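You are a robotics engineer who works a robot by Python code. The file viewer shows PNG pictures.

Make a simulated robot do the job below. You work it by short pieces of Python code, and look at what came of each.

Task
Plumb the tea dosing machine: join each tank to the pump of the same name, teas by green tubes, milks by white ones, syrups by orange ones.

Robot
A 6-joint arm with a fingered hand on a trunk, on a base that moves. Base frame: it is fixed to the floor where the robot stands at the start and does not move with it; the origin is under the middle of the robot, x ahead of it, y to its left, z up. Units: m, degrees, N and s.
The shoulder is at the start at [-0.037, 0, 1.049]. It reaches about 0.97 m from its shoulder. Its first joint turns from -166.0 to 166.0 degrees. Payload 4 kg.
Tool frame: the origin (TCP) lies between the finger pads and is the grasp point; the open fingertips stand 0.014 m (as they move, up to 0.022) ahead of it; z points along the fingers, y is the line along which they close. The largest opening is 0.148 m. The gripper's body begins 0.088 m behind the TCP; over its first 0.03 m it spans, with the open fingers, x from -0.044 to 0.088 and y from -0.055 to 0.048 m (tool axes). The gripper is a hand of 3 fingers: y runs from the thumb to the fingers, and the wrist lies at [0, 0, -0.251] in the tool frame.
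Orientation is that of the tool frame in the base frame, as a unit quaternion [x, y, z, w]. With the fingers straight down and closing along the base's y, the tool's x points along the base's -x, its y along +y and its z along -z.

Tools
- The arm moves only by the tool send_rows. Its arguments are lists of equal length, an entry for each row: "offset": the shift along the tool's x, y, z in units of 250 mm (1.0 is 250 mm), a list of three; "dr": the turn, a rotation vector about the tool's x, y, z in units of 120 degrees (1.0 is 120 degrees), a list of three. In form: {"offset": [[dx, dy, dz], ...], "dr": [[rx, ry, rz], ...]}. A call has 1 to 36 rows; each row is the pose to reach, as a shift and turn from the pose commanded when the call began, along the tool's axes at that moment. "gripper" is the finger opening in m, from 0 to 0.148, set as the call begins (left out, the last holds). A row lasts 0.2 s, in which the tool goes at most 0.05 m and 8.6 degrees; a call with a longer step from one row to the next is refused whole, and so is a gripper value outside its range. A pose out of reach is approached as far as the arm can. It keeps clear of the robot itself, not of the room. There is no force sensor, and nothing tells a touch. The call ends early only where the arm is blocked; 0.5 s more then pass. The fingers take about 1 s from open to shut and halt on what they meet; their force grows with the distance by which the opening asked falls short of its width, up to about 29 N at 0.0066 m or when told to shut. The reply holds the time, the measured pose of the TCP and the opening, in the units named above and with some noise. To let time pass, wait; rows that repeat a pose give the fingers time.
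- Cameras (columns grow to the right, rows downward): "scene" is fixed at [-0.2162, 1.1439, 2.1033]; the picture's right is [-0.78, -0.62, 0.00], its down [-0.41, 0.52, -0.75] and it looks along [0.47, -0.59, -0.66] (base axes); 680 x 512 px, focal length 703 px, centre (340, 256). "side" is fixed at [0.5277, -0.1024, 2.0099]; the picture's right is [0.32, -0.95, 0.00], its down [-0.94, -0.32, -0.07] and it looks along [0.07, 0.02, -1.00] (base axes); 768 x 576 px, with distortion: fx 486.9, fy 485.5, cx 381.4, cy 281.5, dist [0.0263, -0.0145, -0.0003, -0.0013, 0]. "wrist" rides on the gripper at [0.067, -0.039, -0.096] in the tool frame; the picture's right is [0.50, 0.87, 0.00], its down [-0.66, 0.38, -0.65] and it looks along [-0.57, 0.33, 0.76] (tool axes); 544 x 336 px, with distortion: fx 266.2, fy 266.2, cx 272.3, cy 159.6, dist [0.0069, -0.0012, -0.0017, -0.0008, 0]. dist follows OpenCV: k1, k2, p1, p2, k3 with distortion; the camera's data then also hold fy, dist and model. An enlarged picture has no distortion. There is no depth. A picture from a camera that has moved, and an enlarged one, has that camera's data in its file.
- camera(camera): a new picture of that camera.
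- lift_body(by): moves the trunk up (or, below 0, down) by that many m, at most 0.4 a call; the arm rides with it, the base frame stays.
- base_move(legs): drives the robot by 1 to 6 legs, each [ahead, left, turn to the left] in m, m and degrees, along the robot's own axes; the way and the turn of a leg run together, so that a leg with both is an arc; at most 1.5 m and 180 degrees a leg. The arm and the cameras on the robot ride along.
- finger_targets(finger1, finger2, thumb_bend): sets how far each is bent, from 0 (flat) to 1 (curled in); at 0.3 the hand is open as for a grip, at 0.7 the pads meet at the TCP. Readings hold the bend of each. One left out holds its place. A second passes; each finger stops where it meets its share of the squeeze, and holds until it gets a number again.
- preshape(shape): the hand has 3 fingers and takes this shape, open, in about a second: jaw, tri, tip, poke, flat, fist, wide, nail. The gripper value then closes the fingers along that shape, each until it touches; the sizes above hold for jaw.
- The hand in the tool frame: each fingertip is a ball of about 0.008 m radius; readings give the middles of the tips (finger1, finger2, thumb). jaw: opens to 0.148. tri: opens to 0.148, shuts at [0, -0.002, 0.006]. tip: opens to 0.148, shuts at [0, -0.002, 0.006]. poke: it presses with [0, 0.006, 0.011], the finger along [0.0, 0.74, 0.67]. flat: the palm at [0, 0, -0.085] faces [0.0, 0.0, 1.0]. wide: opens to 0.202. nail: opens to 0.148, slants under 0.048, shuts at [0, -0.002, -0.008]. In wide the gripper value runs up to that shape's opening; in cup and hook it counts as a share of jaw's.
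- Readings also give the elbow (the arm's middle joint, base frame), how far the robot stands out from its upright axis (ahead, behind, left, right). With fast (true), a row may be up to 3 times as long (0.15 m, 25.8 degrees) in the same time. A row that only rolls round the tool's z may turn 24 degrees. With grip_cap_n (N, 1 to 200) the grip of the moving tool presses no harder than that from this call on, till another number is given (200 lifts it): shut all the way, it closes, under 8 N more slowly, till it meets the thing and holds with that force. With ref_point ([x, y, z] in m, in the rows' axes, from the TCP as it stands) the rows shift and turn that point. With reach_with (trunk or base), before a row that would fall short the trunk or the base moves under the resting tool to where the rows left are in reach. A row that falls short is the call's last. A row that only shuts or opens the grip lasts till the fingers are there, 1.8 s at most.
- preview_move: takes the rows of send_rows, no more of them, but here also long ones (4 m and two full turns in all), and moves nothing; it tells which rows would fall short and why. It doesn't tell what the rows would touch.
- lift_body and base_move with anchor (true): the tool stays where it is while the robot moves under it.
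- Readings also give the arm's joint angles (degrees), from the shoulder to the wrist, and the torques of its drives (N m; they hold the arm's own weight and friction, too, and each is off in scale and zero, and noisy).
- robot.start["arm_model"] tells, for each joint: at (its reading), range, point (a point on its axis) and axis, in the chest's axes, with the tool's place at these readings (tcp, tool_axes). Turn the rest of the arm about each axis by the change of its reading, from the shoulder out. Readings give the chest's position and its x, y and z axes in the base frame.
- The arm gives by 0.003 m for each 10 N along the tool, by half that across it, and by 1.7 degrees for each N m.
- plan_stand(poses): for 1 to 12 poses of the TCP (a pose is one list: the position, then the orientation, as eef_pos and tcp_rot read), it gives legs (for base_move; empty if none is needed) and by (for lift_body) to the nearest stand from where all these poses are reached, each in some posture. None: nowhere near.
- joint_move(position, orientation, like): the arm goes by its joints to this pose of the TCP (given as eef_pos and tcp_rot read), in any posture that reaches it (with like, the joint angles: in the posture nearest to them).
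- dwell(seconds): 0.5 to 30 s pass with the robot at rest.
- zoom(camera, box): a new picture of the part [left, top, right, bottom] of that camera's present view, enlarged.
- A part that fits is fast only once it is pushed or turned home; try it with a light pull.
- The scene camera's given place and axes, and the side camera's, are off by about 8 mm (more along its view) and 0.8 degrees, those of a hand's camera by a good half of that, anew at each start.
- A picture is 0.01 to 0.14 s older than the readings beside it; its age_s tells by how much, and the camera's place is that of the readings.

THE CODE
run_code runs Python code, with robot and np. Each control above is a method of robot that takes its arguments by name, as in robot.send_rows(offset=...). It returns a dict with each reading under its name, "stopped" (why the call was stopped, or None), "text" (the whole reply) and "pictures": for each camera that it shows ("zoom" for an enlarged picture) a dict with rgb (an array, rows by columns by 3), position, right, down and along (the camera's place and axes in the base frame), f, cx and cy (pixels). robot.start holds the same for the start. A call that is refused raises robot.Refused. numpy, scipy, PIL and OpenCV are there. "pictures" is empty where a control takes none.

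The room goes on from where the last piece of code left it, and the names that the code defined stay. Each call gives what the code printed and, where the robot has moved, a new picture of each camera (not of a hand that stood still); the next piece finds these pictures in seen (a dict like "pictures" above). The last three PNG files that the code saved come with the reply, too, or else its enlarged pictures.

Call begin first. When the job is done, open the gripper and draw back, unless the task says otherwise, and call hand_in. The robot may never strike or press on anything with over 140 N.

Request:
begin()

```text
The code runs in /workdir/runs/start0.
time_s: 0.0
eef_pos: [0.3222, -0.1241, 1.1524]
tcp_rot: [0.0, 1.0, 0.0, 0.0]
width: 0.148
shape: jaw
bend: [0.3, 0.3, 0.3]
fingertips: [[0.0718, 0.0404, 0.0063], [-0.0715, 0.0407, 0.0059], [-0.0005, -0.0815, 0.0059]]
joint angles: [23.2, -10.3, 0.0, 100.4, 4.1, 80.5, -113.6]
joint torques: [0.06, -8.43, -0.21, -7.25, 0.07, -0.06, 0.07]
elbow: [0.0012, 0.014, 1.4245]
trunk travel left (down, up): [-0.2, 0.117]
robot x, y, heading: [-0.0001, -0.0004, -0.1]
stands out: [0.405, 0.309, 0.355, 0.26]
chest position: [-0.0669, 0.0004, 1.054]
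chest axes: [[0.9839, 0.0, -0.1789], [0.0, 1.0, 0.0], [0.1789, 0.0, 0.9839]]
at 0 s; pictures: scene, wrist, side
```

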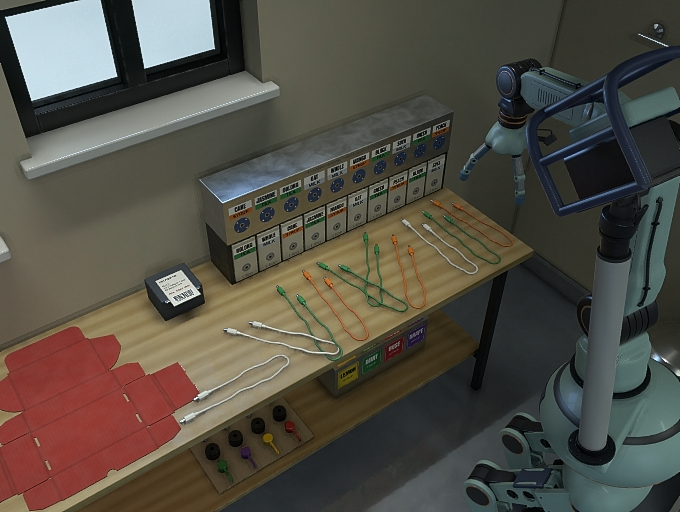

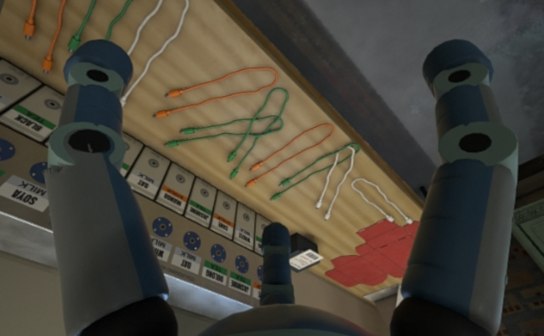

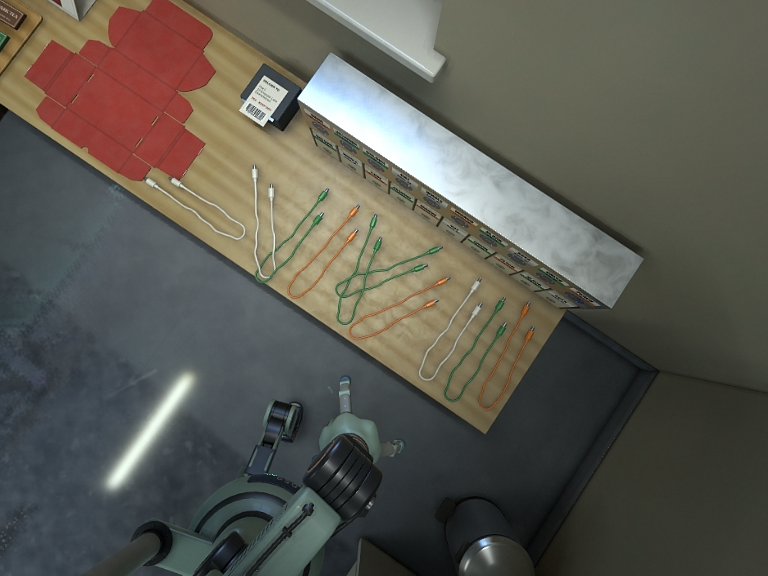

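```python
print(robot.start.keys())
print(robot.start['arm_model'])
for k,v in robot.start['pictures'].items():
    print(k,{a:b for a,b in v.items() if a!='rgb'})
from PIL import Image
r=robot.zoom(camera='scene',box=[195,150,335,290]); Image.fromarray(r['pictures']['zoom']['rgb']).save('a.png')
print({a:b for a,b in r['pictures']['zoom'].items() if a!='rgb'}, r['pictures']['zoom']['rgb'].shape)
r=robot.zoom(camera='scene',box=[320,100,460,240]); Image.fromarray(r['pictures']['zoom']['rgb']).save('b.png')
r=robot.zoom(camera='side',box=[300,180,460,340]); Image.fromarray(r['pictures']['zoom']['rgb']).save('c.png')
```

```text
dict_keys(['stopped', 'text', 'time_s', 'eef_pos', 'tcp_rot', 'width', 'shape', 'bend', 'fingertips', 'joint angles', 'joint torques', 'elbow', 'trunk travel left (down, up)', 'robot x, y, heading', 'stands out', 'chest position', 'chest axes', 'pictures', 'arm_model'])
{'at': [23.21, -10.32, 0.0, 100.36, 4.1, 80.49, -113.56], 'range': [[-164.0, 164.0], [-84.0, 118.0], [0.0, 0.0], [2.0, 147.0], [-164.0, 164.0], [-115.0, 115.0], [-172.0, 172.0]], 'point': [[0.03, 0.0, -0.1675], [0.03, 0.0, 0.0], [0.0115, 0.0079, 0.1105], [0.0027, 0.0117, 0.3752], [0.1044, -0.0319, 0.4131], [0.3204, -0.1245, 0.4129], [0.3329, -0.1245, 0.3441]], 'axis': [[0.0, 0.0, -1.0], [0.3942, 0.919, 0.0], [0.0, 0.0, 0.0], [0.3942, 0.919, 0.0], [0.919, -0.3942, -0.0007], [0.3932, 0.9167, 0.0715], [0.1791, 0.0, -0.9838]], 'slides': [False, False, False, False, False, False, False], 'tcp': [0.3653, -0.1245, 0.1663], 'tool_axes': [[-0.9838, 0.0, -0.1791], [0.0, 1.0, 0.0], [0.1791, 0.0, -0.9838]]}
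scene {'position': array([-0.2162,  1.1439,  2.1033]), 'right': array([-0.7832, -0.6218,  0.    ]), 'down': array([-0.4127,  0.5199, -0.7479]), 'along': array([ 0.465 , -0.5858, -0.6638]), 'f': 703.4, 'cx': 340.0, 'cy': 256.0, 'age_s': 0.052}
wrist {'position': array([ 0.2553, -0.1631,  1.2491]), 'right': array([-0.5003,  0.8658, -0.0009]), 'down': array([0.6547, 0.379 , 0.654 ]), 'along': array([ 0.5666,  0.3267, -0.7565]), 'f': 266.2, 'cx': 272.3, 'cy': 159.6, 'fy': 266.2, 'dist': array([ 0.0069, -0.0012, -0.0017, -0.0008,  0.    ]), 'model': 'radial', 'age_s': 0.026}
side {'position': array([ 0.5277, -0.1024,  2.0099]), 'right': array([ 0.3232, -0.9463,  0.    ]), 'down': array([-0.944 , -0.3224, -0.0701]), 'along': array([ 0.0664,  0.0227, -0.9975]), 'f': 486.9, 'cx': 381.4, 'cy': 281.5, 'fy': 485.5, 'dist': array([ 0.0263, -0.0145, -0.0003, -0.0013,  0.    ]), 'model': 'radial', 'age_s': 0.043}
{'position': array([-0.2162,  1.1439,  2.1033]), 'right': array([-0.7832, -0.6218,  0.    ]), 'down': array([-0.4127,  0.5199, -0.7479]), 'along': array([ 0.465 , -0.5858, -0.6638]), 'f': 2572.3, 'cx': 614.3, 'cy': 387.7, 'age_s': 0.052} (512, 680, 3)
at 0 s; pictures: a.png, b.png, c.png
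```

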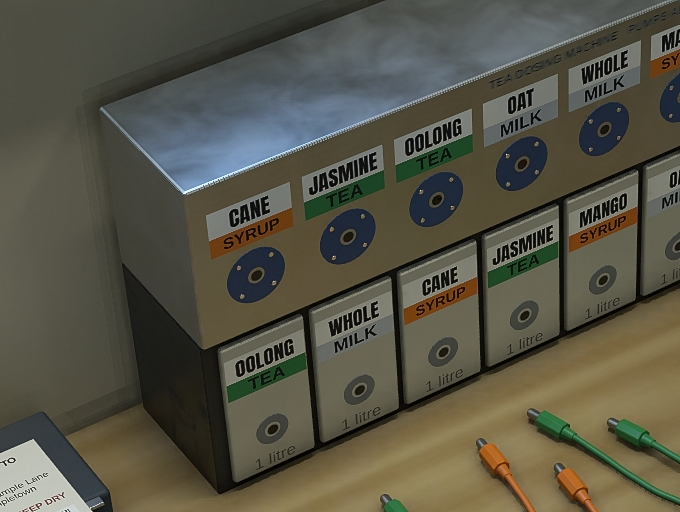

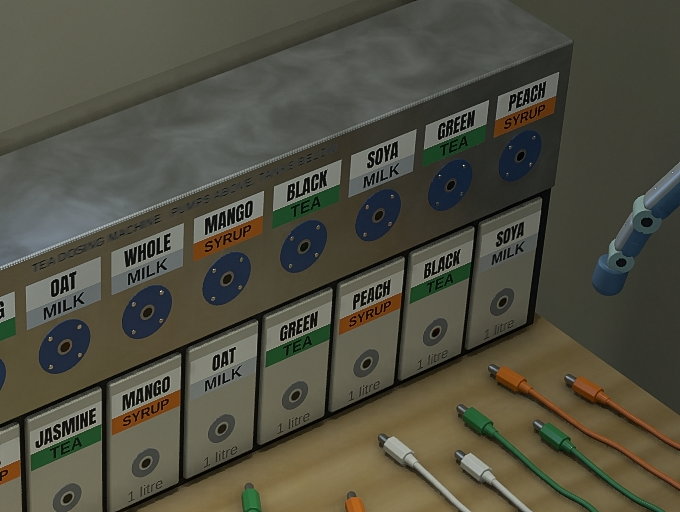

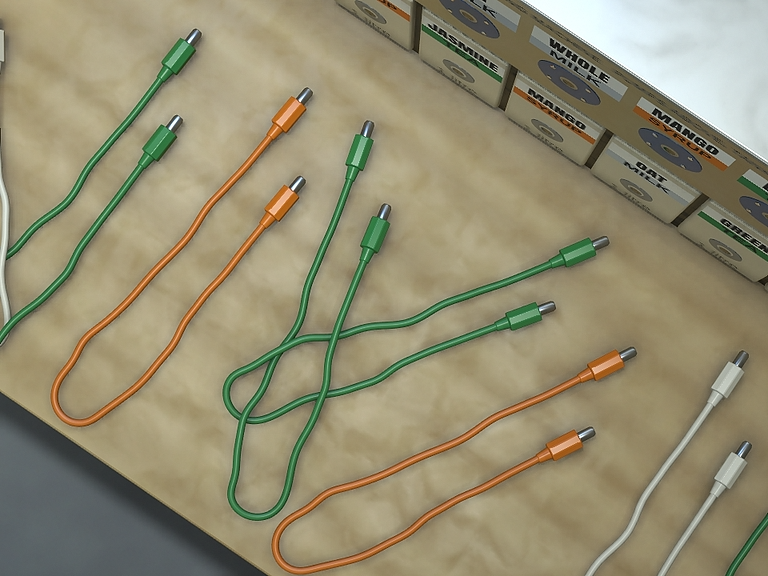

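```python
import cv2, numpy as np
from scipy.spatial.transform import Rotation as Rot
from PIL import Image
def ray(c,u,v):
    fx=c['f'];fy=c.get('fy',fx)
    if 'dist' in c and c['dist'] is not None:
        K=np.array([[fx,0,c['cx']],[0,fy,c['cy']],[0,0,1]])
        x,y=cv2.undistortPoints(np.array([[[u,v]]],float),K,np.array(c['dist'],float))[0,0]
    else:
        x=(u-c['cx'])/fx;y=(v-c['cy'])/fy
    d=x*np.array(c['right'])+y*np.array(c['down'])+np.array(c['along'])
    return np.array(c['position']),d/np.linalg.norm(d)
def proj(c,P):
    P=np.atleast_2d(P)-np.array(c['position'])
    Q=np.c_[P@c['right'],P@c['down'],P@c['along']]
    fx=c['f'];fy=c.get('fy',fx)
    K=np.array([[fx,0,c['cx']],[0,fy,c['cy']],[0,0,1]])
    d=np.array(c['dist'],float) if c.get('dist') is not None else np.zeros(5)
    return cv2.projectPoints(Q,np.zeros(3),np.zeros(3),K,d)[0][:,0]
def tri(rays):
    A=np.zeros((3,3));b=np.zeros(3)
    for o,d in rays:
        M=np.eye(3)-np.outer(d,d);A+=M;b+=M@o
    p=np.linalg.solve(A,b)
    return p,[float(np.linalg.norm(np.cross(p-o,d))) for o,d in rays]
def onz(c,u,v,z):
    o,d=ray(c,u,v);return o+d*(z-o[2])/d[2]
def zoom(cam,box,name=None):
    c=robot.zoom(camera=cam,box=[int(round(b)) for b in box])['pictures']['zoom']
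    if name: Image.fromarray(c['rgb']).save(name)
    return c
S=robot.start['pictures']
np.set_printoptions(precision=4,suppress=True,linewidth=160)
for n,a,b in [('top FL',(221,203),(299,98)),('top FR',(455,111),(611,307)),('top BL',(199,179),(330,53)),('table corner',(535,251),(486,433)),('plug',(224,331),(252,166)),('plug o',(431,200),(527,303))]:
    print(n,tri([ray(S['scene'],*a),ray(S['side'],*b)]))
z1=zoom('side',[440,265,568,361],'a.png')
z2=zoom('side',[290,90,418,186],'b.png')
z3=zoom('scene',[350,180,463,265],'c.png')
```

```text
top FL (array([0.9078, 0.2108, 1.0131]), [0.00342597791304984, 0.0034259779130497306])
top FR (array([ 0.6879, -0.5411,  1.0194]), [0.008139721954082427, 0.008139721954082461])
top BL (array([1.019 , 0.1799, 1.0204]), [0.004822237317912167, 0.004822237317912042])
table corner (array([ 0.32  , -0.4645,  0.7084]), [0.00676176168568221, 0.006761761685682375])
plug (array([0.7962, 0.3542, 0.7319]), [0.002206577904196535, 0.002206577904196863])
plug o (array([ 0.6799, -0.4514,  0.7402]), [0.0018687107506211123, 0.0018687107506209736])
at 0 s; pictures: a.png, b.png, c.png
```

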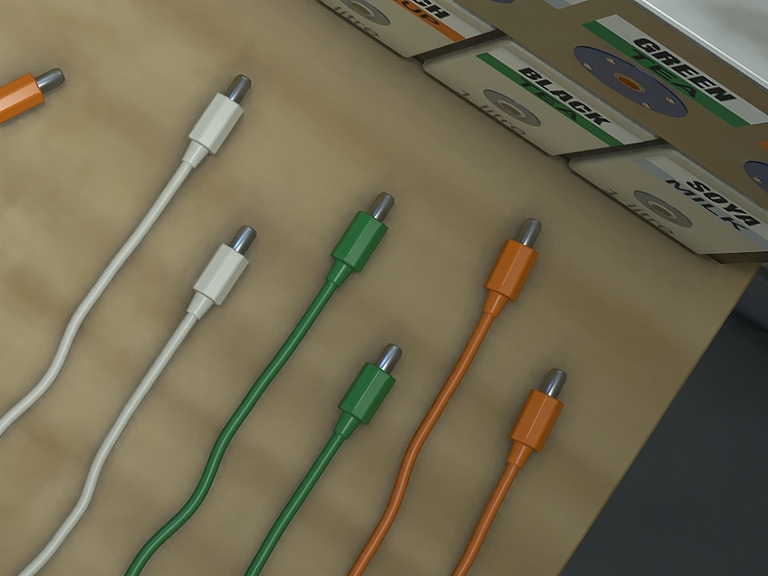

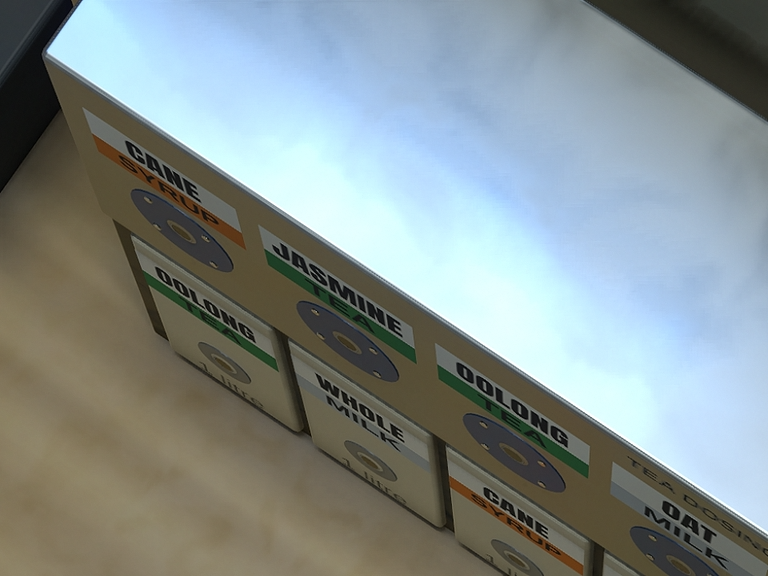

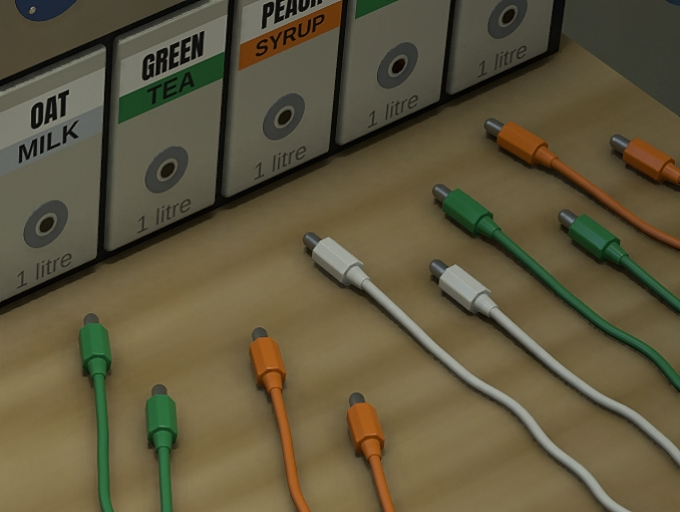

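```python
def brief(r):
    print('t',r['time_s'],'stop',r['stopped'],'pos',r['eef_pos'],'rot',r['tcp_rot'],'w',r['width'],'bend',r['bend'],'tips',r['fingertips'])
for b in [0.0,0.15,0.3,0.4,0.5,0.55,0.6,0.62,0.64,0.66,0.68,0.7]:
    r=robot.finger_targets(finger1=b,finger2=b,thumb_bend=b); print(b,r['bend'],r['width'],r['fingertips'])
    if b==0.62:
        zoom('scene',[450,100,570,220],'a.png')
        Image.fromarray(robot.camera(camera='wrist')['pictures']['wrist']['rgb']).save('b.png')
r=robot.finger_targets(finger1=0.4,finger2=0.4,thumb_bend=0.7)
for b in [0.75,0.8,0.85,0.9,0.95,1.0]:
    r=robot.finger_targets(thumb_bend=b); print(b,r['bend'],r['width'],r['fingertips'])
r=robot.finger_targets(finger1=0.62,finger2=0.62); brief(r)
zoom('scene',[450,100,570,220],'c.png')
```

```text
0.0 [0.02, 0.02, 0.0] 0.1793 [[0.0976, 0.0564, -0.0143], [-0.0969, 0.0553, -0.0136], [0.0, -0.1121, -0.0148]]
0.15 [0.15, 0.15, 0.05] 0.1571 [[0.086, 0.0499, -0.003], [-0.0861, 0.0497, -0.0027], [0.0008, -0.0985, -0.0037]]
0.3 [0.3, 0.3, 0.28] 0.1269 [[0.071, 0.0418, 0.006], [-0.0709, 0.0412, 0.006], [-0.0004, -0.0815, 0.0066]]
0.4 [0.39, 0.39, 0.37] 0.0971 [[0.056, 0.032, 0.006], [-0.0566, 0.0321, 0.0059], [0.0001, -0.065, 0.0058]]
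0.5 [0.5, 0.5, 0.5] 0.0632 [[0.0394, 0.0221, 0.006], [-0.0389, 0.0227, 0.0062], [0.0002, -0.0463, 0.0061]]
0.55 [0.55, 0.55, 0.55] 0.0473 [[0.0308, 0.0179, 0.0056], [-0.0309, 0.0179, 0.006], [-0.0003, -0.0349, 0.0058]]
0.6 [0.6, 0.6, 0.6] 0.0314 [[0.0231, 0.0125, 0.0064], [-0.0232, 0.0127, 0.0062], [0.0009, -0.027, 0.0059]]
0.62 [0.62, 0.62, 0.62] 0.0245 [[0.02, 0.0111, 0.0064], [-0.0206, 0.0106, 0.0056], [0.0, -0.0234, 0.0058]]
0.64 [0.64, 0.64, 0.63] 0.019 [[0.0175, 0.0102, 0.0059], [-0.0175, 0.0098, 0.0057], [0.0, -0.0202, 0.0059]]
0.66 [0.66, 0.66, 0.65] 0.0119 [[0.0126, 0.0083, 0.0056], [-0.0131, 0.0087, 0.0047], [0.0004, -0.016, 0.0057]]
0.68 [0.68, 0.68, 0.67] 0.0053 [[0.0094, 0.0057, 0.0045], [-0.0105, 0.0059, 0.005], [0.0003, -0.0129, 0.0054]]
0.7 [0.7, 0.7, 0.69] 0.0 [[0.0082, 0.004, 0.0067], [-0.0081, 0.0044, 0.0062], [-0.0003, -0.0083, 0.0056]]
0.75 [0.4, 0.4, 0.75] 0.0479 [[0.0544, 0.0321, 0.0059], [-0.055, 0.0327, 0.0062], [-0.0001, 0.0011, 0.0021]]
0.8 [0.4, 0.4, 0.8] 0.0457 [[0.0544, 0.0321, 0.0059], [-0.055, 0.0327, 0.0062], [0.0001, 0.0077, -0.006]]
0.85 [0.4, 0.4, 0.89] 0.0468 [[0.0544, 0.0321, 0.0059], [-0.055, 0.0327, 0.0062], [0.0001, 0.0176, -0.0184]]
0.9 [0.4, 0.4, 0.94] 0.0499 [[0.0544, 0.0321, 0.0059], [-0.055, 0.0327, 0.0062], [-0.0006, 0.0215, -0.0273]]
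0.95 [0.4, 0.4, 1.0] 0.0527 [[0.0544, 0.0321, 0.0059], [-0.055, 0.0327, 0.0062], [-0.0003, 0.0247, -0.0331]]
1.0 [0.4, 0.4, 1.0] 0.0557 [[0.0544, 0.0321, 0.0059], [-0.055, 0.0327, 0.0062], [-0.0003, 0.0286, -0.0388]]
t 20.6 stop None pos [0.3222, -0.1241, 1.1524] rot [0.0, 1.0, 0.0, 0.0] w 0.0365 bend [0.62, 0.62, 1.0] tips [[0.0196, 0.0115, 0.0064], [-0.0205, 0.0109, 0.0055], [0.0004, 0.0281, -0.0384]]
at 21 s; pictures: scene, wrist, side, a.png, b.png, c.png
```

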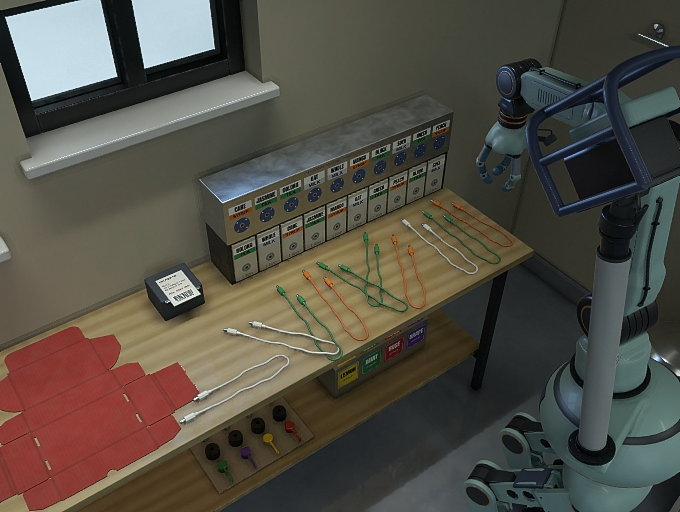

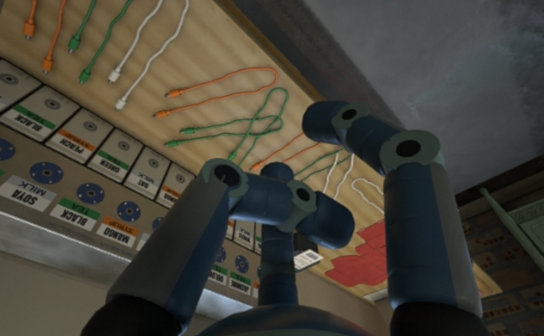

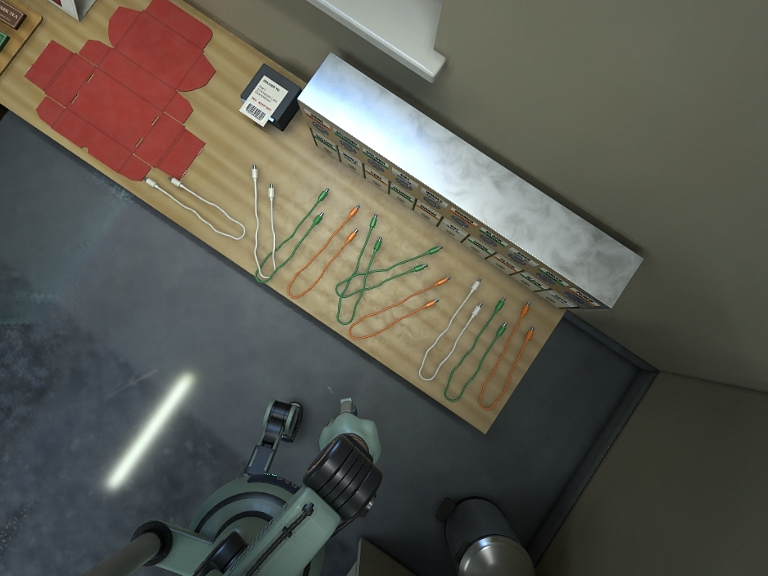

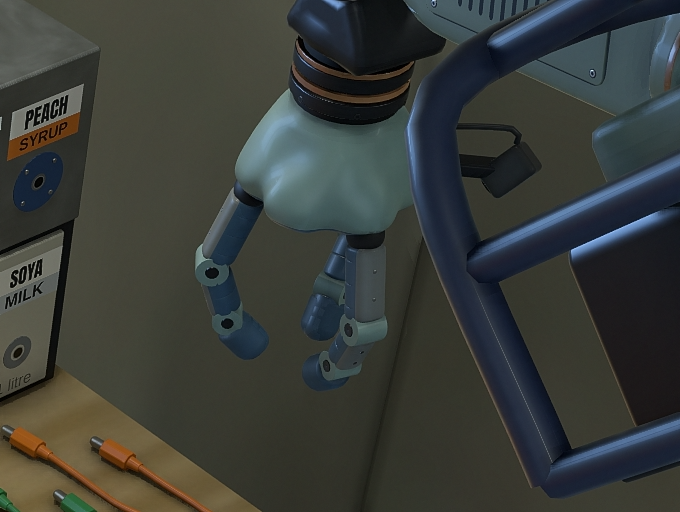

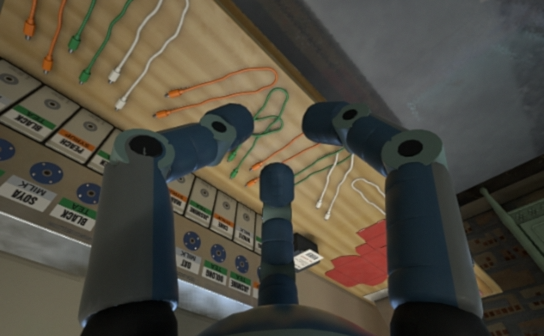

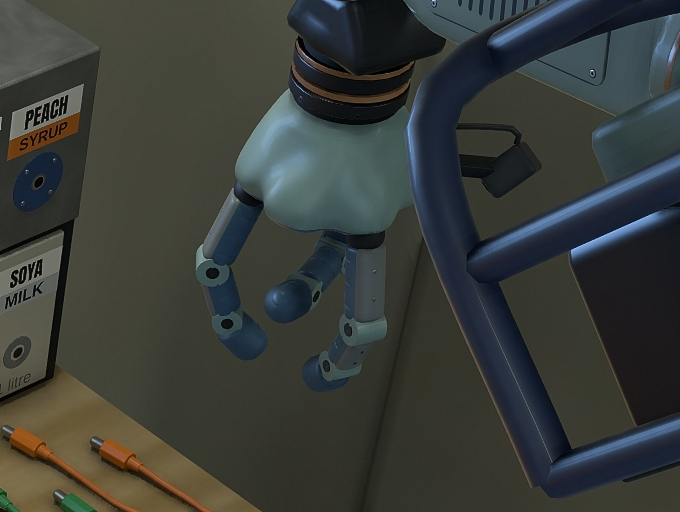

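```python
def grip(w,cap=None,n=1):
    kw={} if cap is None else {'grip_cap_n':cap}
    return robot.send_rows(offset=[[0,0,0]]*n,dr=[[0,0,0]]*n,gripper=w,**kw)
r0=robot.start
Rt=Rot.from_quat(r0['tcp_rot']).as_matrix(); pt=np.array(r0['eef_pos'])
c=S['wrist']
def tool_ray(u,v):
    o,d=ray(c,u,v); return Rt.T@(o-pt),Rt.T@d
e1=np.array([.866,.5,0]); n1=np.array([.5,-.866,0])
for nm,uv,off in [('PIP',(406,149),.009),('DIP',(349,115),.009),('tip',(320,123),0),('base',(428,315),0)]:
    o,d=tool_ray(*uv); t=(off-o@n1)/(d@n1); p=o+t*d; print(nm,p@e1,p[2])
ims=[]
robot.finger_targets(finger1=0.3,finger2=0.3,thumb_bend=0.3)
for sh in ['jaw','tri','tip','nail']:
    r=robot.preshape(shape=sh); row=[]
    for w in [0.04,0.016,0.0]:
        r=grip(w,n=3); print(sh,w,r['width'],r['bend'],r['fingertips'])
        row.append(robot.camera(camera='wrist')['pictures']['wrist']['rgb'])
    ims.append(np.hstack(row))
Image.fromarray(np.vstack(ims)).save('a.png')
r=robot.preshape(shape='poke'); brief(r); Image.fromarray(robot.camera(camera='wrist')['pictures']['wrist']['rgb']).save('b.png')
r=robot.preshape(shape='jaw')
```

```text
PIP 0.04743514177797793 -0.039103883925838606
DIP 0.03700234358617761 -0.012719945985518455
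tip 0.02413629363567947 0.0038905603799178345
base 0.036194327339770384 -0.07639508207445934
jaw 0.04 0.0391 [0.59, 0.59, 0.59] [[0.0241, 0.0139, 0.0053], [-0.0241, 0.0139, 0.0068], [0.0008, -0.0279, 0.0061]]
jaw 0.016 0.0149 [0.66, 0.66, 0.66] [[0.0125, 0.0069, 0.0054], [-0.0134, 0.0074, 0.0067], [-0.0003, -0.016, 0.0055]]
jaw 0.0 0.0 [0.71, 0.71, 0.7] [[0.0055, 0.0042, 0.0057], [-0.0053, 0.0044, 0.0059], [-0.0005, -0.0045, 0.0062]]
tri 0.04 0.0378 [0.6, 0.6, 0.6] [[0.0245, 0.0134, 0.0063], [-0.0238, 0.014, 0.006], [0.0002, -0.0282, 0.0056]]
tri 0.016 0.0162 [0.66, 0.66, 0.66] [[0.013, 0.0076, 0.0049], [-0.0134, 0.0082, 0.0055], [-0.0008, -0.015, 0.0058]]
tri 0.0 0.0 [0.71, 0.71, 0.7] [[0.005, 0.0035, 0.0056], [-0.0047, 0.0043, 0.005], [-0.0005, -0.0039, 0.0051]]
tip 0.04 0.0395 [0.6, 0.6, 0.59] [[0.0237, 0.0125, 0.0056], [-0.0239, 0.0128, 0.0059], [0.0001, -0.0278, 0.0061]]
tip 0.016 0.0146 [0.66, 0.66, 0.66] [[0.0126, 0.0071, 0.0058], [-0.0138, 0.0071, 0.006], [0.0008, -0.0161, 0.0063]]
tip 0.0 0.0 [0.71, 0.71, 0.7] [[0.0054, 0.0036, 0.0067], [-0.0049, 0.0032, 0.0066], [0.0006, -0.0049, 0.0049]]
nail 0.04 0.0392 [0.63, 0.63, 0.52] [[0.0239, 0.0143, -0.0073], [-0.0242, 0.0135, -0.0078], [-0.0007, -0.0283, -0.0078]]
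nail 0.016 0.0149 [0.73, 0.73, 0.59] [[0.0115, 0.0072, -0.0087], [-0.0121, 0.0071, -0.0083], [-0.0002, -0.0148, -0.0086]]
nail 0.0 0.0 [0.75, 0.75, 0.84] [[0.0055, 0.0021, -0.0087], [-0.0047, 0.0024, -0.0094], [0.0003, -0.0059, -0.0089]]
t 49.8 stop None pos [0.3223, -0.1241, 1.1524] rot [0.0, 1.0, 0.0, 0.0] w 0.0 bend [0.79, 0.78, 0.92] tips [[0.0138, 0.0073, -0.0312], [-0.0144, 0.0081, -0.0303], [-0.0001, 0.0028, 0.0059]]
at 51 s; pictures: scene, wrist, side, a.png, b.png
```

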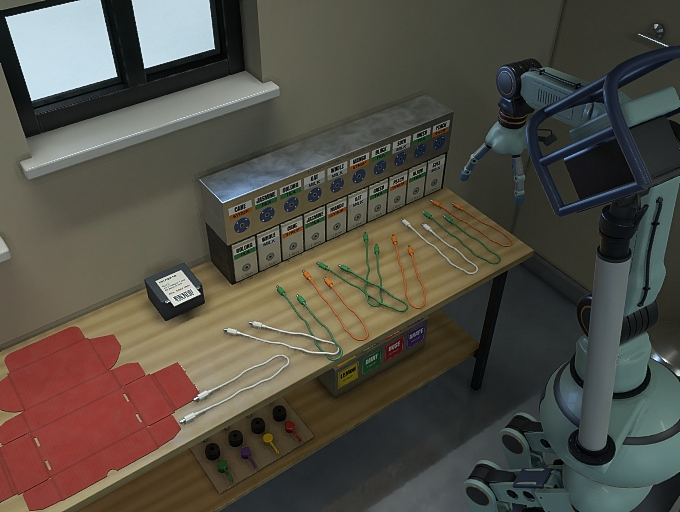

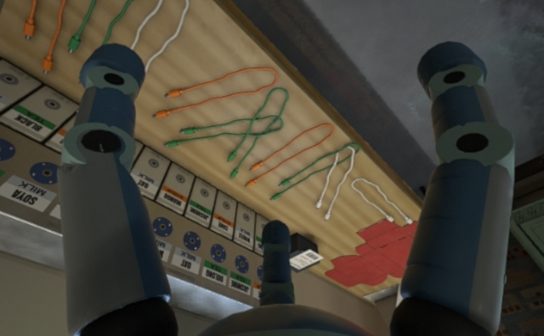

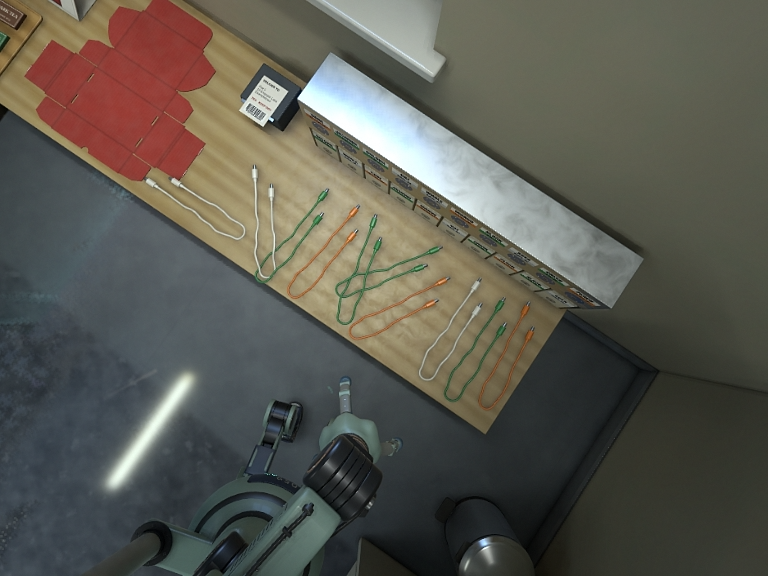

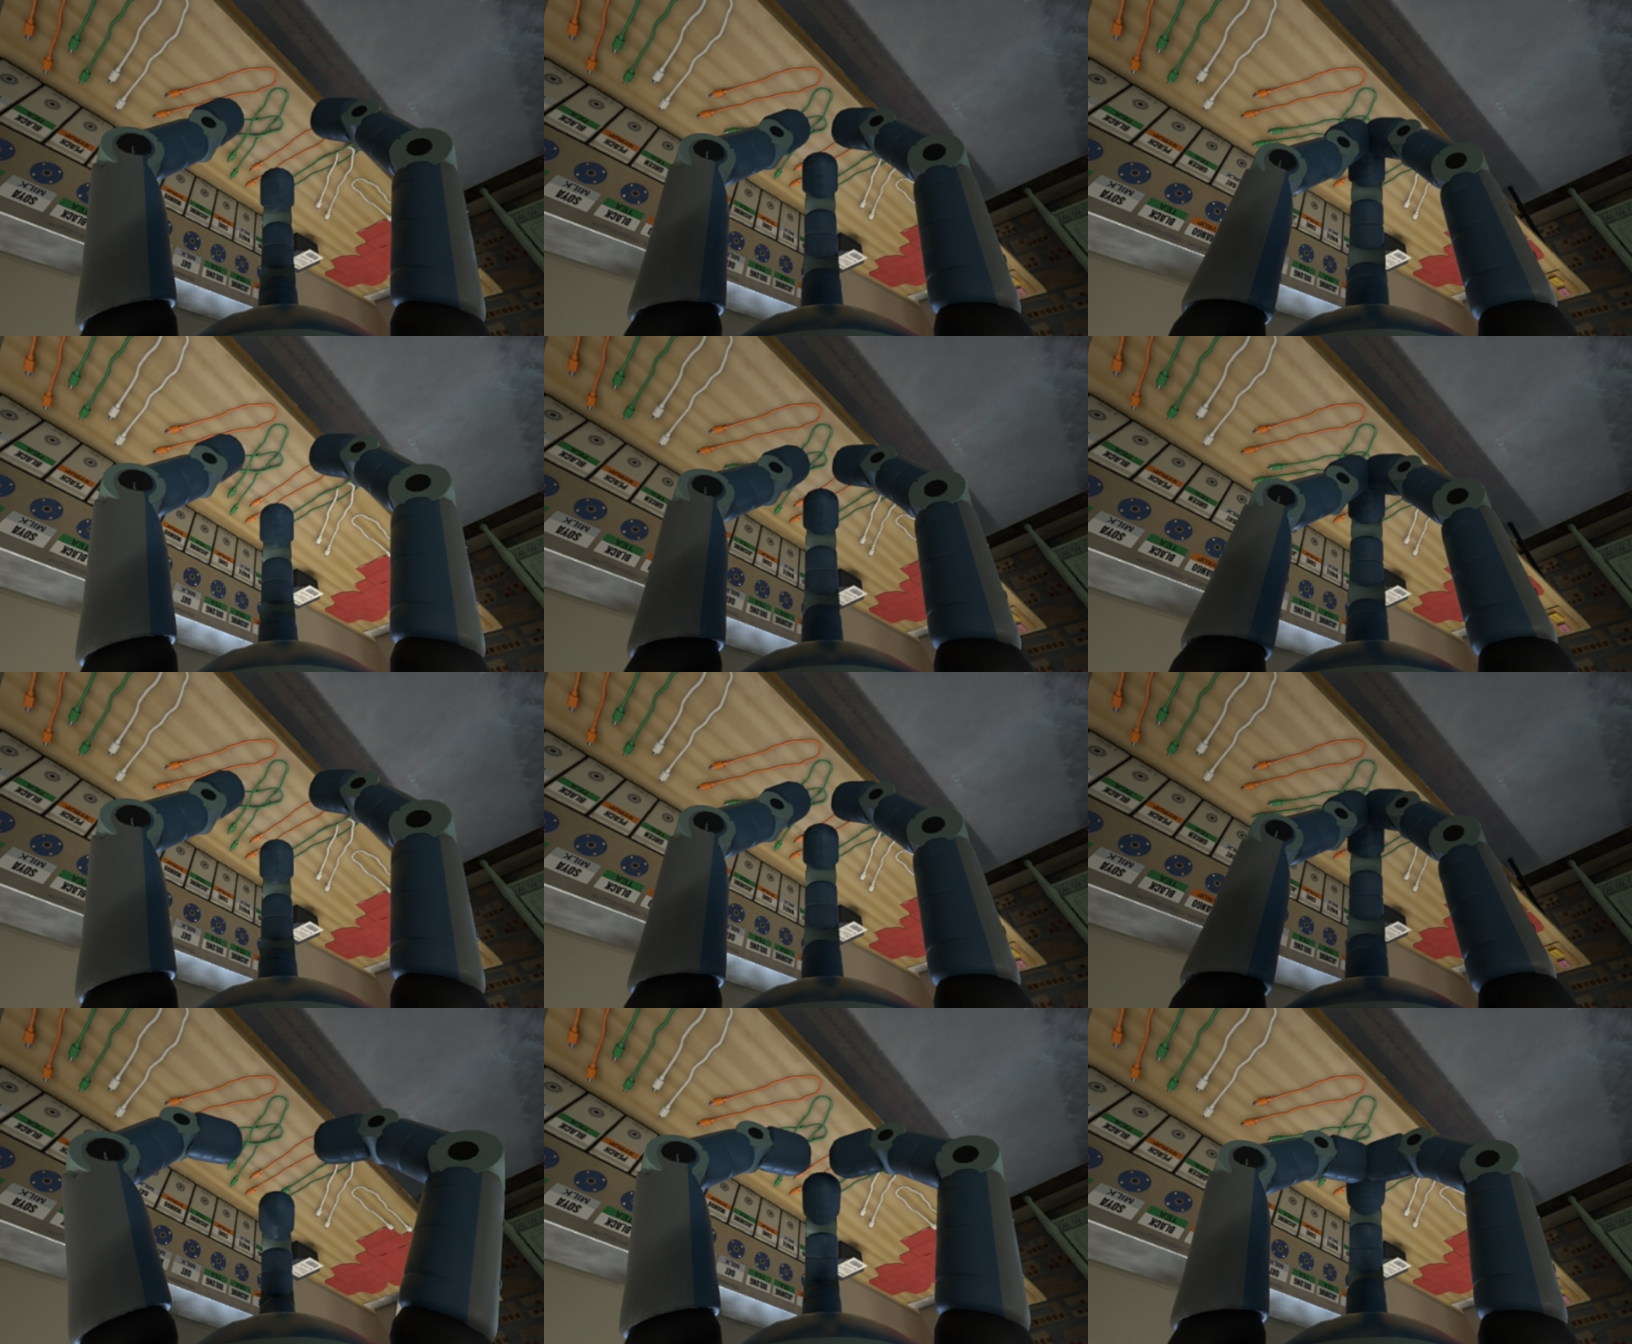

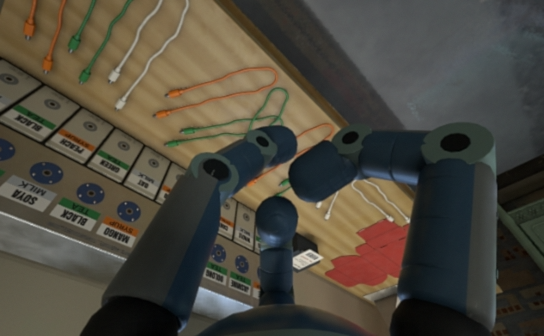

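```python
from scipy.optimize import least_squares
AM=robot.start['arm_model']
JI=[0,1,3,4,5,6]
JAX=np.array([AM['axis'][i] for i in JI]); JAX/=np.linalg.norm(JAX,axis=1)[:,None]
JPT=np.array([AM['point'][i] for i in JI]); JAT=np.array([AM['at'][i] for i in JI]); JRG=np.array([AM['range'][i] for i in JI])
R0t=Rot.from_matrix(np.array(AM['tool_axes']).T).as_matrix(); P0t=np.array(AM['tcp'])
def fk(q,chest):
    R=np.eye(3);p=np.zeros(3)
    for i in range(6):
        Ri=Rot.from_rotvec(JAX[i]*np.radians(q[i]-JAT[i])).as_matrix()
        p=p+R@(JPT[i]-Ri@JPT[i]);R=R@Ri
    cp,cR=chest
    return cp+cR@(p+R@P0t),cR@R@R0t
def chest_of(r): return np.array(r['chest position']),Rot.from_matrix(np.array(r['chest axes']).T).as_matrix()
def q_of(r): return np.array([r['joint angles'][i] for i in JI])
def ik(p,R,chest,q0):
    def f(q):
        pp,RR=fk(q,chest); return np.r_[(pp-p),0.2*Rot.from_matrix(RR@R.T).as_rotvec()]
    s=least_squares(f,q0,x_scale=30,max_nfev=60)
    return s.x,np.linalg.norm(s.fun)
print(fk(q_of(robot.start),chest_of(robot.start)))
zs1=zoom('scene',[225,170,345,290],'a.png')
zs2=zoom('scene',[335,110,455,230],'b.png')
zd=zoom('side',[290,110,610,350],'c.png')
```

```text
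(array([ 0.3221, -0.124 ,  1.1519]), array([[-1.    , -0.0008, -0.0009],
       [-0.0008,  1.    ,  0.0005],
       [ 0.0009,  0.0005, -1.    ]]))
at 51 s; pictures: a.png, b.png, c.png
```

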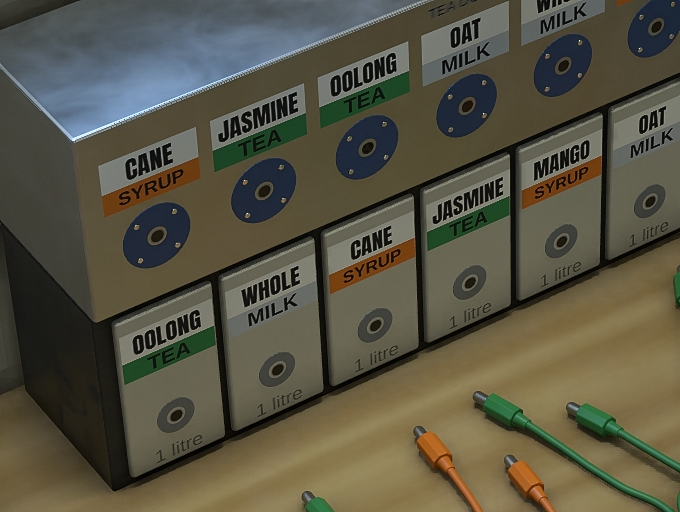

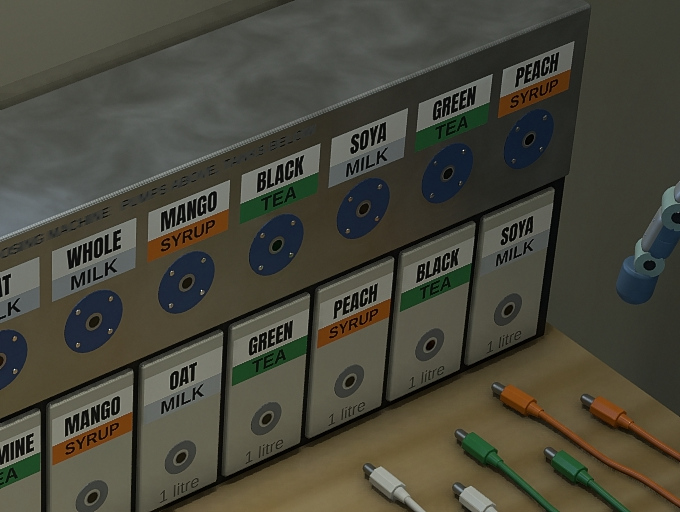

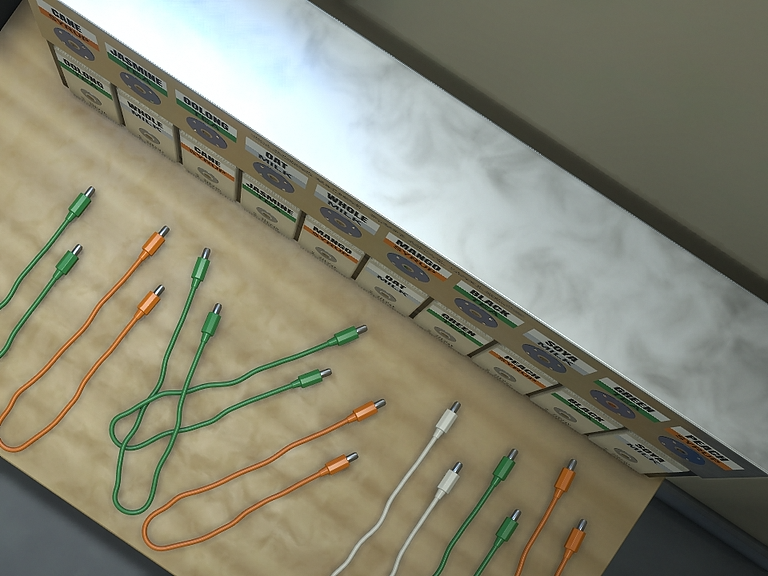

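```python
obsS={('P',0):(zs1,157,235),('P',1):(zs1,264,191),('P',2):(zs1,367,147),('P',3):(zs1,467,105),('P',4):(zs1,563,65),('P',5):(zs2,186,283),('P',6):(zs2,276,245),('P',7):(zs2,363,209),('P',8):(zs2,448,173),('P',9):(zs2,529,140),
('T',0):(zs1,176,415),('T',1):(zs1,277,369),('T',2):(zs1,375,325),('T',3):(zs1,470,282),('T',4):(zs1,562,241),('T',5):(zs2,180,457),('T',6):(zs2,266,418),('T',7):(zs2,349,381),('T',8):(zs2,430,345),('T',9):(zs2,508,309)}
obsD={('P',0):(z2,182,230),('P',1):(z2,348,341),('P',2):(z2,514,452),('P',3):(zd,273,178),('P',4):(zd,340,222),('P',5):(zd,408,267),('P',6):(zd,476,312),('P',7):(zd,544,358),('P',8):(z1,630,81),
('T',0):(z2,225,363),('T',1):(z2,371,461),('T',2):(zd,208,177),('T',3):(zd,267,216),('T',4):(zd,326,255),('T',5):(zd,385,295),('T',8):(z1,512,108),('T',9):(z1,662,208)}
P3={}
for k in obsD:
    P3[k],e=tri([ray(*obsS[k]),ray(*obsD[k])]); print(k,P3[k],round(e[0],4))
for by in [0.1]:
    r=robot.lift_body(by=by); print(r['text'])
```

```text
('P', 0) [0.8884 0.1681 0.9244] 0.0016
('P', 1) [0.8675 0.0939 0.924 ] 0.001
('P', 2) [0.8464 0.02   0.925 ] 0.0004
('P', 3) [ 0.8246 -0.0537  0.926 ] 0.0001
('P', 4) [ 0.8042 -0.1273  0.926 ] 0.0011
('P', 5) [ 0.784  -0.2016  0.9248] 0.0016
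('P', 6) [ 0.7634 -0.2756  0.925 ] 0.0024
('P', 7) [ 0.7424 -0.3494  0.9246] 0.0029
('P', 8) [ 0.7211 -0.4231  0.9253] 0.0037
('T', 0) [0.8893 0.1689 0.7724] 0.0019
('T', 1) [0.8684 0.0947 0.773 ] 0.0015
('T', 2) [0.8464 0.0206 0.7734] 0.0016
('T', 3) [ 0.8256 -0.0537  0.7739] 0.0007
('T', 4) [ 0.8049 -0.1276  0.774 ] 0.0004
('T', 5) [ 0.7841 -0.2009  0.7744] 0.0005
('T', 8) [ 0.7223 -0.4233  0.7734] 0.0027
('T', 9) [ 0.7016 -0.4966  0.7742] 0.0035
time_s: 52.5
eef_pos: [0.3176, -0.1248, 1.2513]
tcp_rot: [0.0, 1.0, -0.001, 0.002]
width: 0.1476
shape: jaw
bend: [0.3, 0.3, 0.3]
fingertips: [[0.0707, 0.0405, 0.0057], [-0.0714, 0.0419, 0.0061], [0.0006, -0.0821, 0.006]]
joint angles: [22.5, -9.4, 0.0, 104.2, 2.3, 79.7, -112.8]
joint torques: [0.33, -6.54, -0.21, -7.35, 0.16, -0.06, 0.03]
elbow: [0.0011, 0.0092, 1.5265]
trunk travel left (down, up): [-0.3, 0.017]
robot x, y, heading: [-0.0002, -0.0004, -0.1]
stands out: [0.403, 0.26, 0.355, 0.26]
chest position: [-0.047, -0.0001, 1.1533]
chest axes: [[0.9949, 0.0, -0.1008], [0.0, 1.0, -0.0001], [0.1008, 0.0001, 0.9949]]
at 52 s; pictures: scene, wrist, side
```

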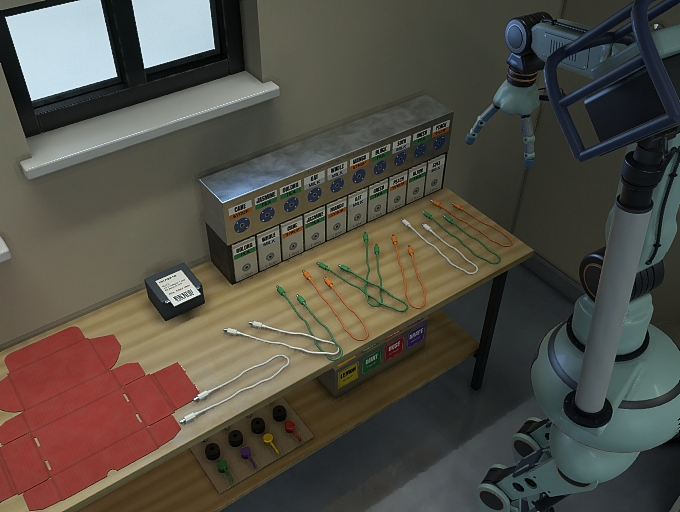

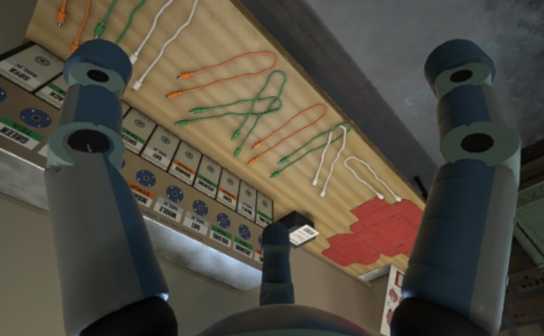

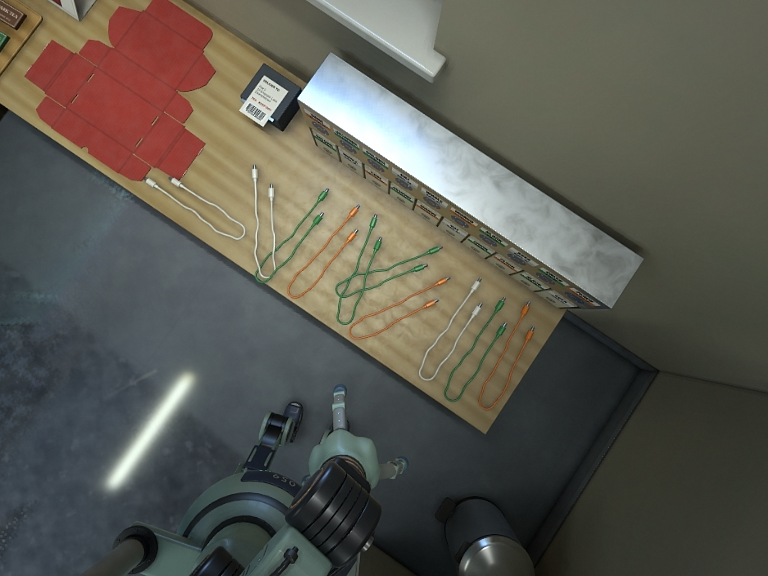

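```python
Z=np.array([0,0,1.]); E1=np.array([np.sqrt(3)/2,.5,0]); LT=np.array([.5,-np.sqrt(3)/2,0])
def Rz(d): return Rot.from_euler('z',d,degrees=True).as_matrix()
def Rtool(yaw,th):
    t=np.radians(th)
    H=np.c_[np.cos(t)*Z+np.sin(t)*E1,LT,-np.sin(t)*Z+np.cos(t)*E1]
    return Rz(yaw)@H.T
PIN=-0.009*E1+0.006*Z
MY=-15.75; MO=np.array([0.889,0.169,0])
def M2W(a,l,z): return MO+Rz(MY)@np.array([a,l,z])
def W2M(p): return Rz(MY).T@(np.array(p)-MO)
plugs={'W1':[(146,179),(171,179)],'W2':[(252,166),(271,183)],'G1':[(328,189),(323,213)],'O1':[(359,205),(357,229)],'G2':[(375,213),(380,237)],'G3':[(442,247),(427,265)],'O2':[(450,277),(438,299)],'W3':[(480,279),(481,303)],'G4':[(505,297),(506,323)],'O3':[(528,302),(533,327)]}
for k,v in plugs.items(): print(k,[W2M(onz(S['side'],*uv,0.735)) for uv in v])
print('edge',W2M(onz(S['side'],486,433,0.727)),W2M(onz(S['side'],130,190,0.727)),'robot',W2M([0,0,0]))
print('bin',W2M(onz(S['side'],495,570,0.6)),W2M(onz(S['side'],480,525,0.0)),'box',W2M(onz(S['side'],360,540,0.0)))
def chest_at(ba,bl,h,yaw=MY):
    x=-0.067+(h-1.054)*0.2; pit=10.3-(h-1.054)*45
    return M2W(ba,bl,0)+Rz(yaw)@np.array([x,0,h]),Rz(yaw)@Rot.from_euler('y',pit,degrees=True).as_matrix()
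for ba,h,th in [(-0.81,1.153,35),(-0.71,1.153,35),(-0.71,1.153,45),(-0.71,0.9,45),(-0.71,0.88,55)]:
    ch=chest_at(ba,-0.40,h); print('--',ba,h,th)
    for nm,P,yw in [('T0',(-.02,0,.774),0),('T5',(-.02,-.385,.774),0),('T9',(-.02,-.693,.774),0),('P0',(-.02,0,.925),0),('P5',(-.02,-.385,.925),0),('P9',(-.02,-.693,.925),0),('pick',(-.13,-.385,.735),0),('pick-',(-.13,-.385,.735),-40),('pick+',(-.13,-.1,.735),40)]:
        R=Rtool(MY+yw,th); p=M2W(*P)-R@PIN
        q,e=ik(p,R,ch,np.array([0,40,80,0,-20,-60.])); print(nm,q.round(0),round(e,4))
```

```text
W1 [array([-0.3293,  0.3583,  0.735 ]), array([-0.2919,  0.3046,  0.735 ])]
W2 [array([-0.1415,  0.15  ,  0.735 ]), array([-0.1503,  0.0821,  0.735 ])]
G1 [array([-0.0775, -0.0514,  0.735 ]), array([-0.138 , -0.0775,  0.735 ])]
O1 [array([-0.0661, -0.1436,  0.735 ]), array([-0.122, -0.176,  0.735])]
G2 [array([-0.0597, -0.1908,  0.735 ]), array([-0.1051, -0.2382,  0.735 ])]
G3 [array([-0.0342, -0.3879,  0.735 ]), array([-0.0962, -0.3823,  0.735 ])]
O2 [array([-0.0882, -0.4499,  0.735 ]), array([-0.154 , -0.4565,  0.735 ])]
W3 [array([-0.0478, -0.5176,  0.735 ]), array([-0.0988, -0.5549,  0.735 ])]
G4 [array([-0.0501, -0.5978,  0.735 ]), array([-0.1053, -0.6375,  0.735 ])]
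O3 [array([-0.027 , -0.6544,  0.735 ]), array([-0.0741, -0.7009,  0.735 ])]
edge [-0.3697 -0.7532  0.727 ] [-0.3777  0.3797  0.727 ] robot [-0.8097 -0.404   0.    ]
bin [-0.6743 -1.0182  0.6   ] [-0.7359 -1.1551  0.    ] box [-1.054  -0.7951  0.    ]
-- -0.81 1.153 35
T0 [-32.  97.  12. 114. -27. -41.] 0.0266
T5 [ -1.  72.  67.   4. -20.  57.] 0.0
T9 [ 25.  85.  38. -87. -22. 134.] 0.0
P0 [-33.  85.  12. 129. -38. -59.] 0.0018
P5 [ -1.  53.  78.   6. -13.  55.] 0.0
P9 [ 26.  64.  55. -96. -22. 143.] 0.0
pick [ -2.  68.  92.   2. -41.  59.] 0.0
pick- [-15.  73.  75.  75. -45.  29.] 0.0
pick+ [-17.  74.  73. -37. -31.  78.] 0.0
-- -0.71 1.153 35
T0 [-37.  79.  53.  79. -33.   3.] 0.0
T5 [ -2.  63.  93.   2. -38.  59.] 0.0
T9 [ 29.  71.  74. -52. -33.  92.] 0.0
P0 [-38.  60.  66.  89. -33.  -8.] 0.0
P5 [ -2.  43. 103.   3. -27.  58.] 0.0
P9 [ 30.  52.  84. -65. -29. 106.] 0.0
pick [ -2.  65. 111.   2. -57.  60.] 0.0
pick- [-18.  67.  98.  64. -52.  48.] 0.0
pick+ [-20.  68.  96. -22. -44.  63.] 0.0
-- -0.71 1.153 45
T0 [-36.  79.  46. 109. -29. -26.] 0.0
T5 [ -2.  61.  90.   3. -21.  58.] 0.0
T9 [ 28.  69.  69. -76. -22. 117.] 0.0
P0 [-37.  61.  58. 119. -32. -38.] 0.0
P5 [ -2.  42.  97.   7. -10.  54.] 0.0
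P9 [ 29.  51.  78.  80.  22. -39.] 0.0
pick [ -2.  61. 109.   2. -41.  59.] 0.0
pick- [-15.  63.  98.  68. -40.  41.] 0.0
pick+ [ -21.   64.   94.  155.   29. -113.] 0.0
-- -0.71 0.9 45
T0 [-37.  54.  34. 133. -46. -64.] 0.0
T5 [  -2.   26.   83.  170.   -8. -110.] 0.0
T9 [29. 39. 62. 53. 32. -3.] 0.0
P0 [-39.  53.  12. 142. -62. -81.] 0.0115
P5 [-2. 17. 73. -3. 28. 64.] 0.0
P9 [31. 33. 47. 38. 48. 17.] 0.0
pick [ -2.  17. 110.  11.  -9.  50.] 0.0
pick- [-15.  23.  98. 102. -40.  -5.] 0.0
pick+ [-21.  26.  94.  78.   9. -36.] 0.0
-- -0.71 0.88 55
T0 [-36.  60.  12. 149. -60. -82.] 0.0171
T5 [-2. 28. 70. -3. 30. 63.] 0.0
T9 [28. 44. 42. 30. 48. 22.] 0.0
P0 [-38.  50.  12. 149. -65. -86.] 0.0409
P5 [-2. 23. 53. -2. 51. 62.] 0.0
P9 [30. 47. 12. 25. 71. 34.] 0.0099
pick [  -2.   15.  100.  172.  -11. -111.] 0.0
pick- [-12.  21.  90. 128. -39. -31.] 0.0
pick+ [-23.  26.  83.  12.  22.  30.] 0.0
at 52 s; pictures: none, as the robot has not moved
```

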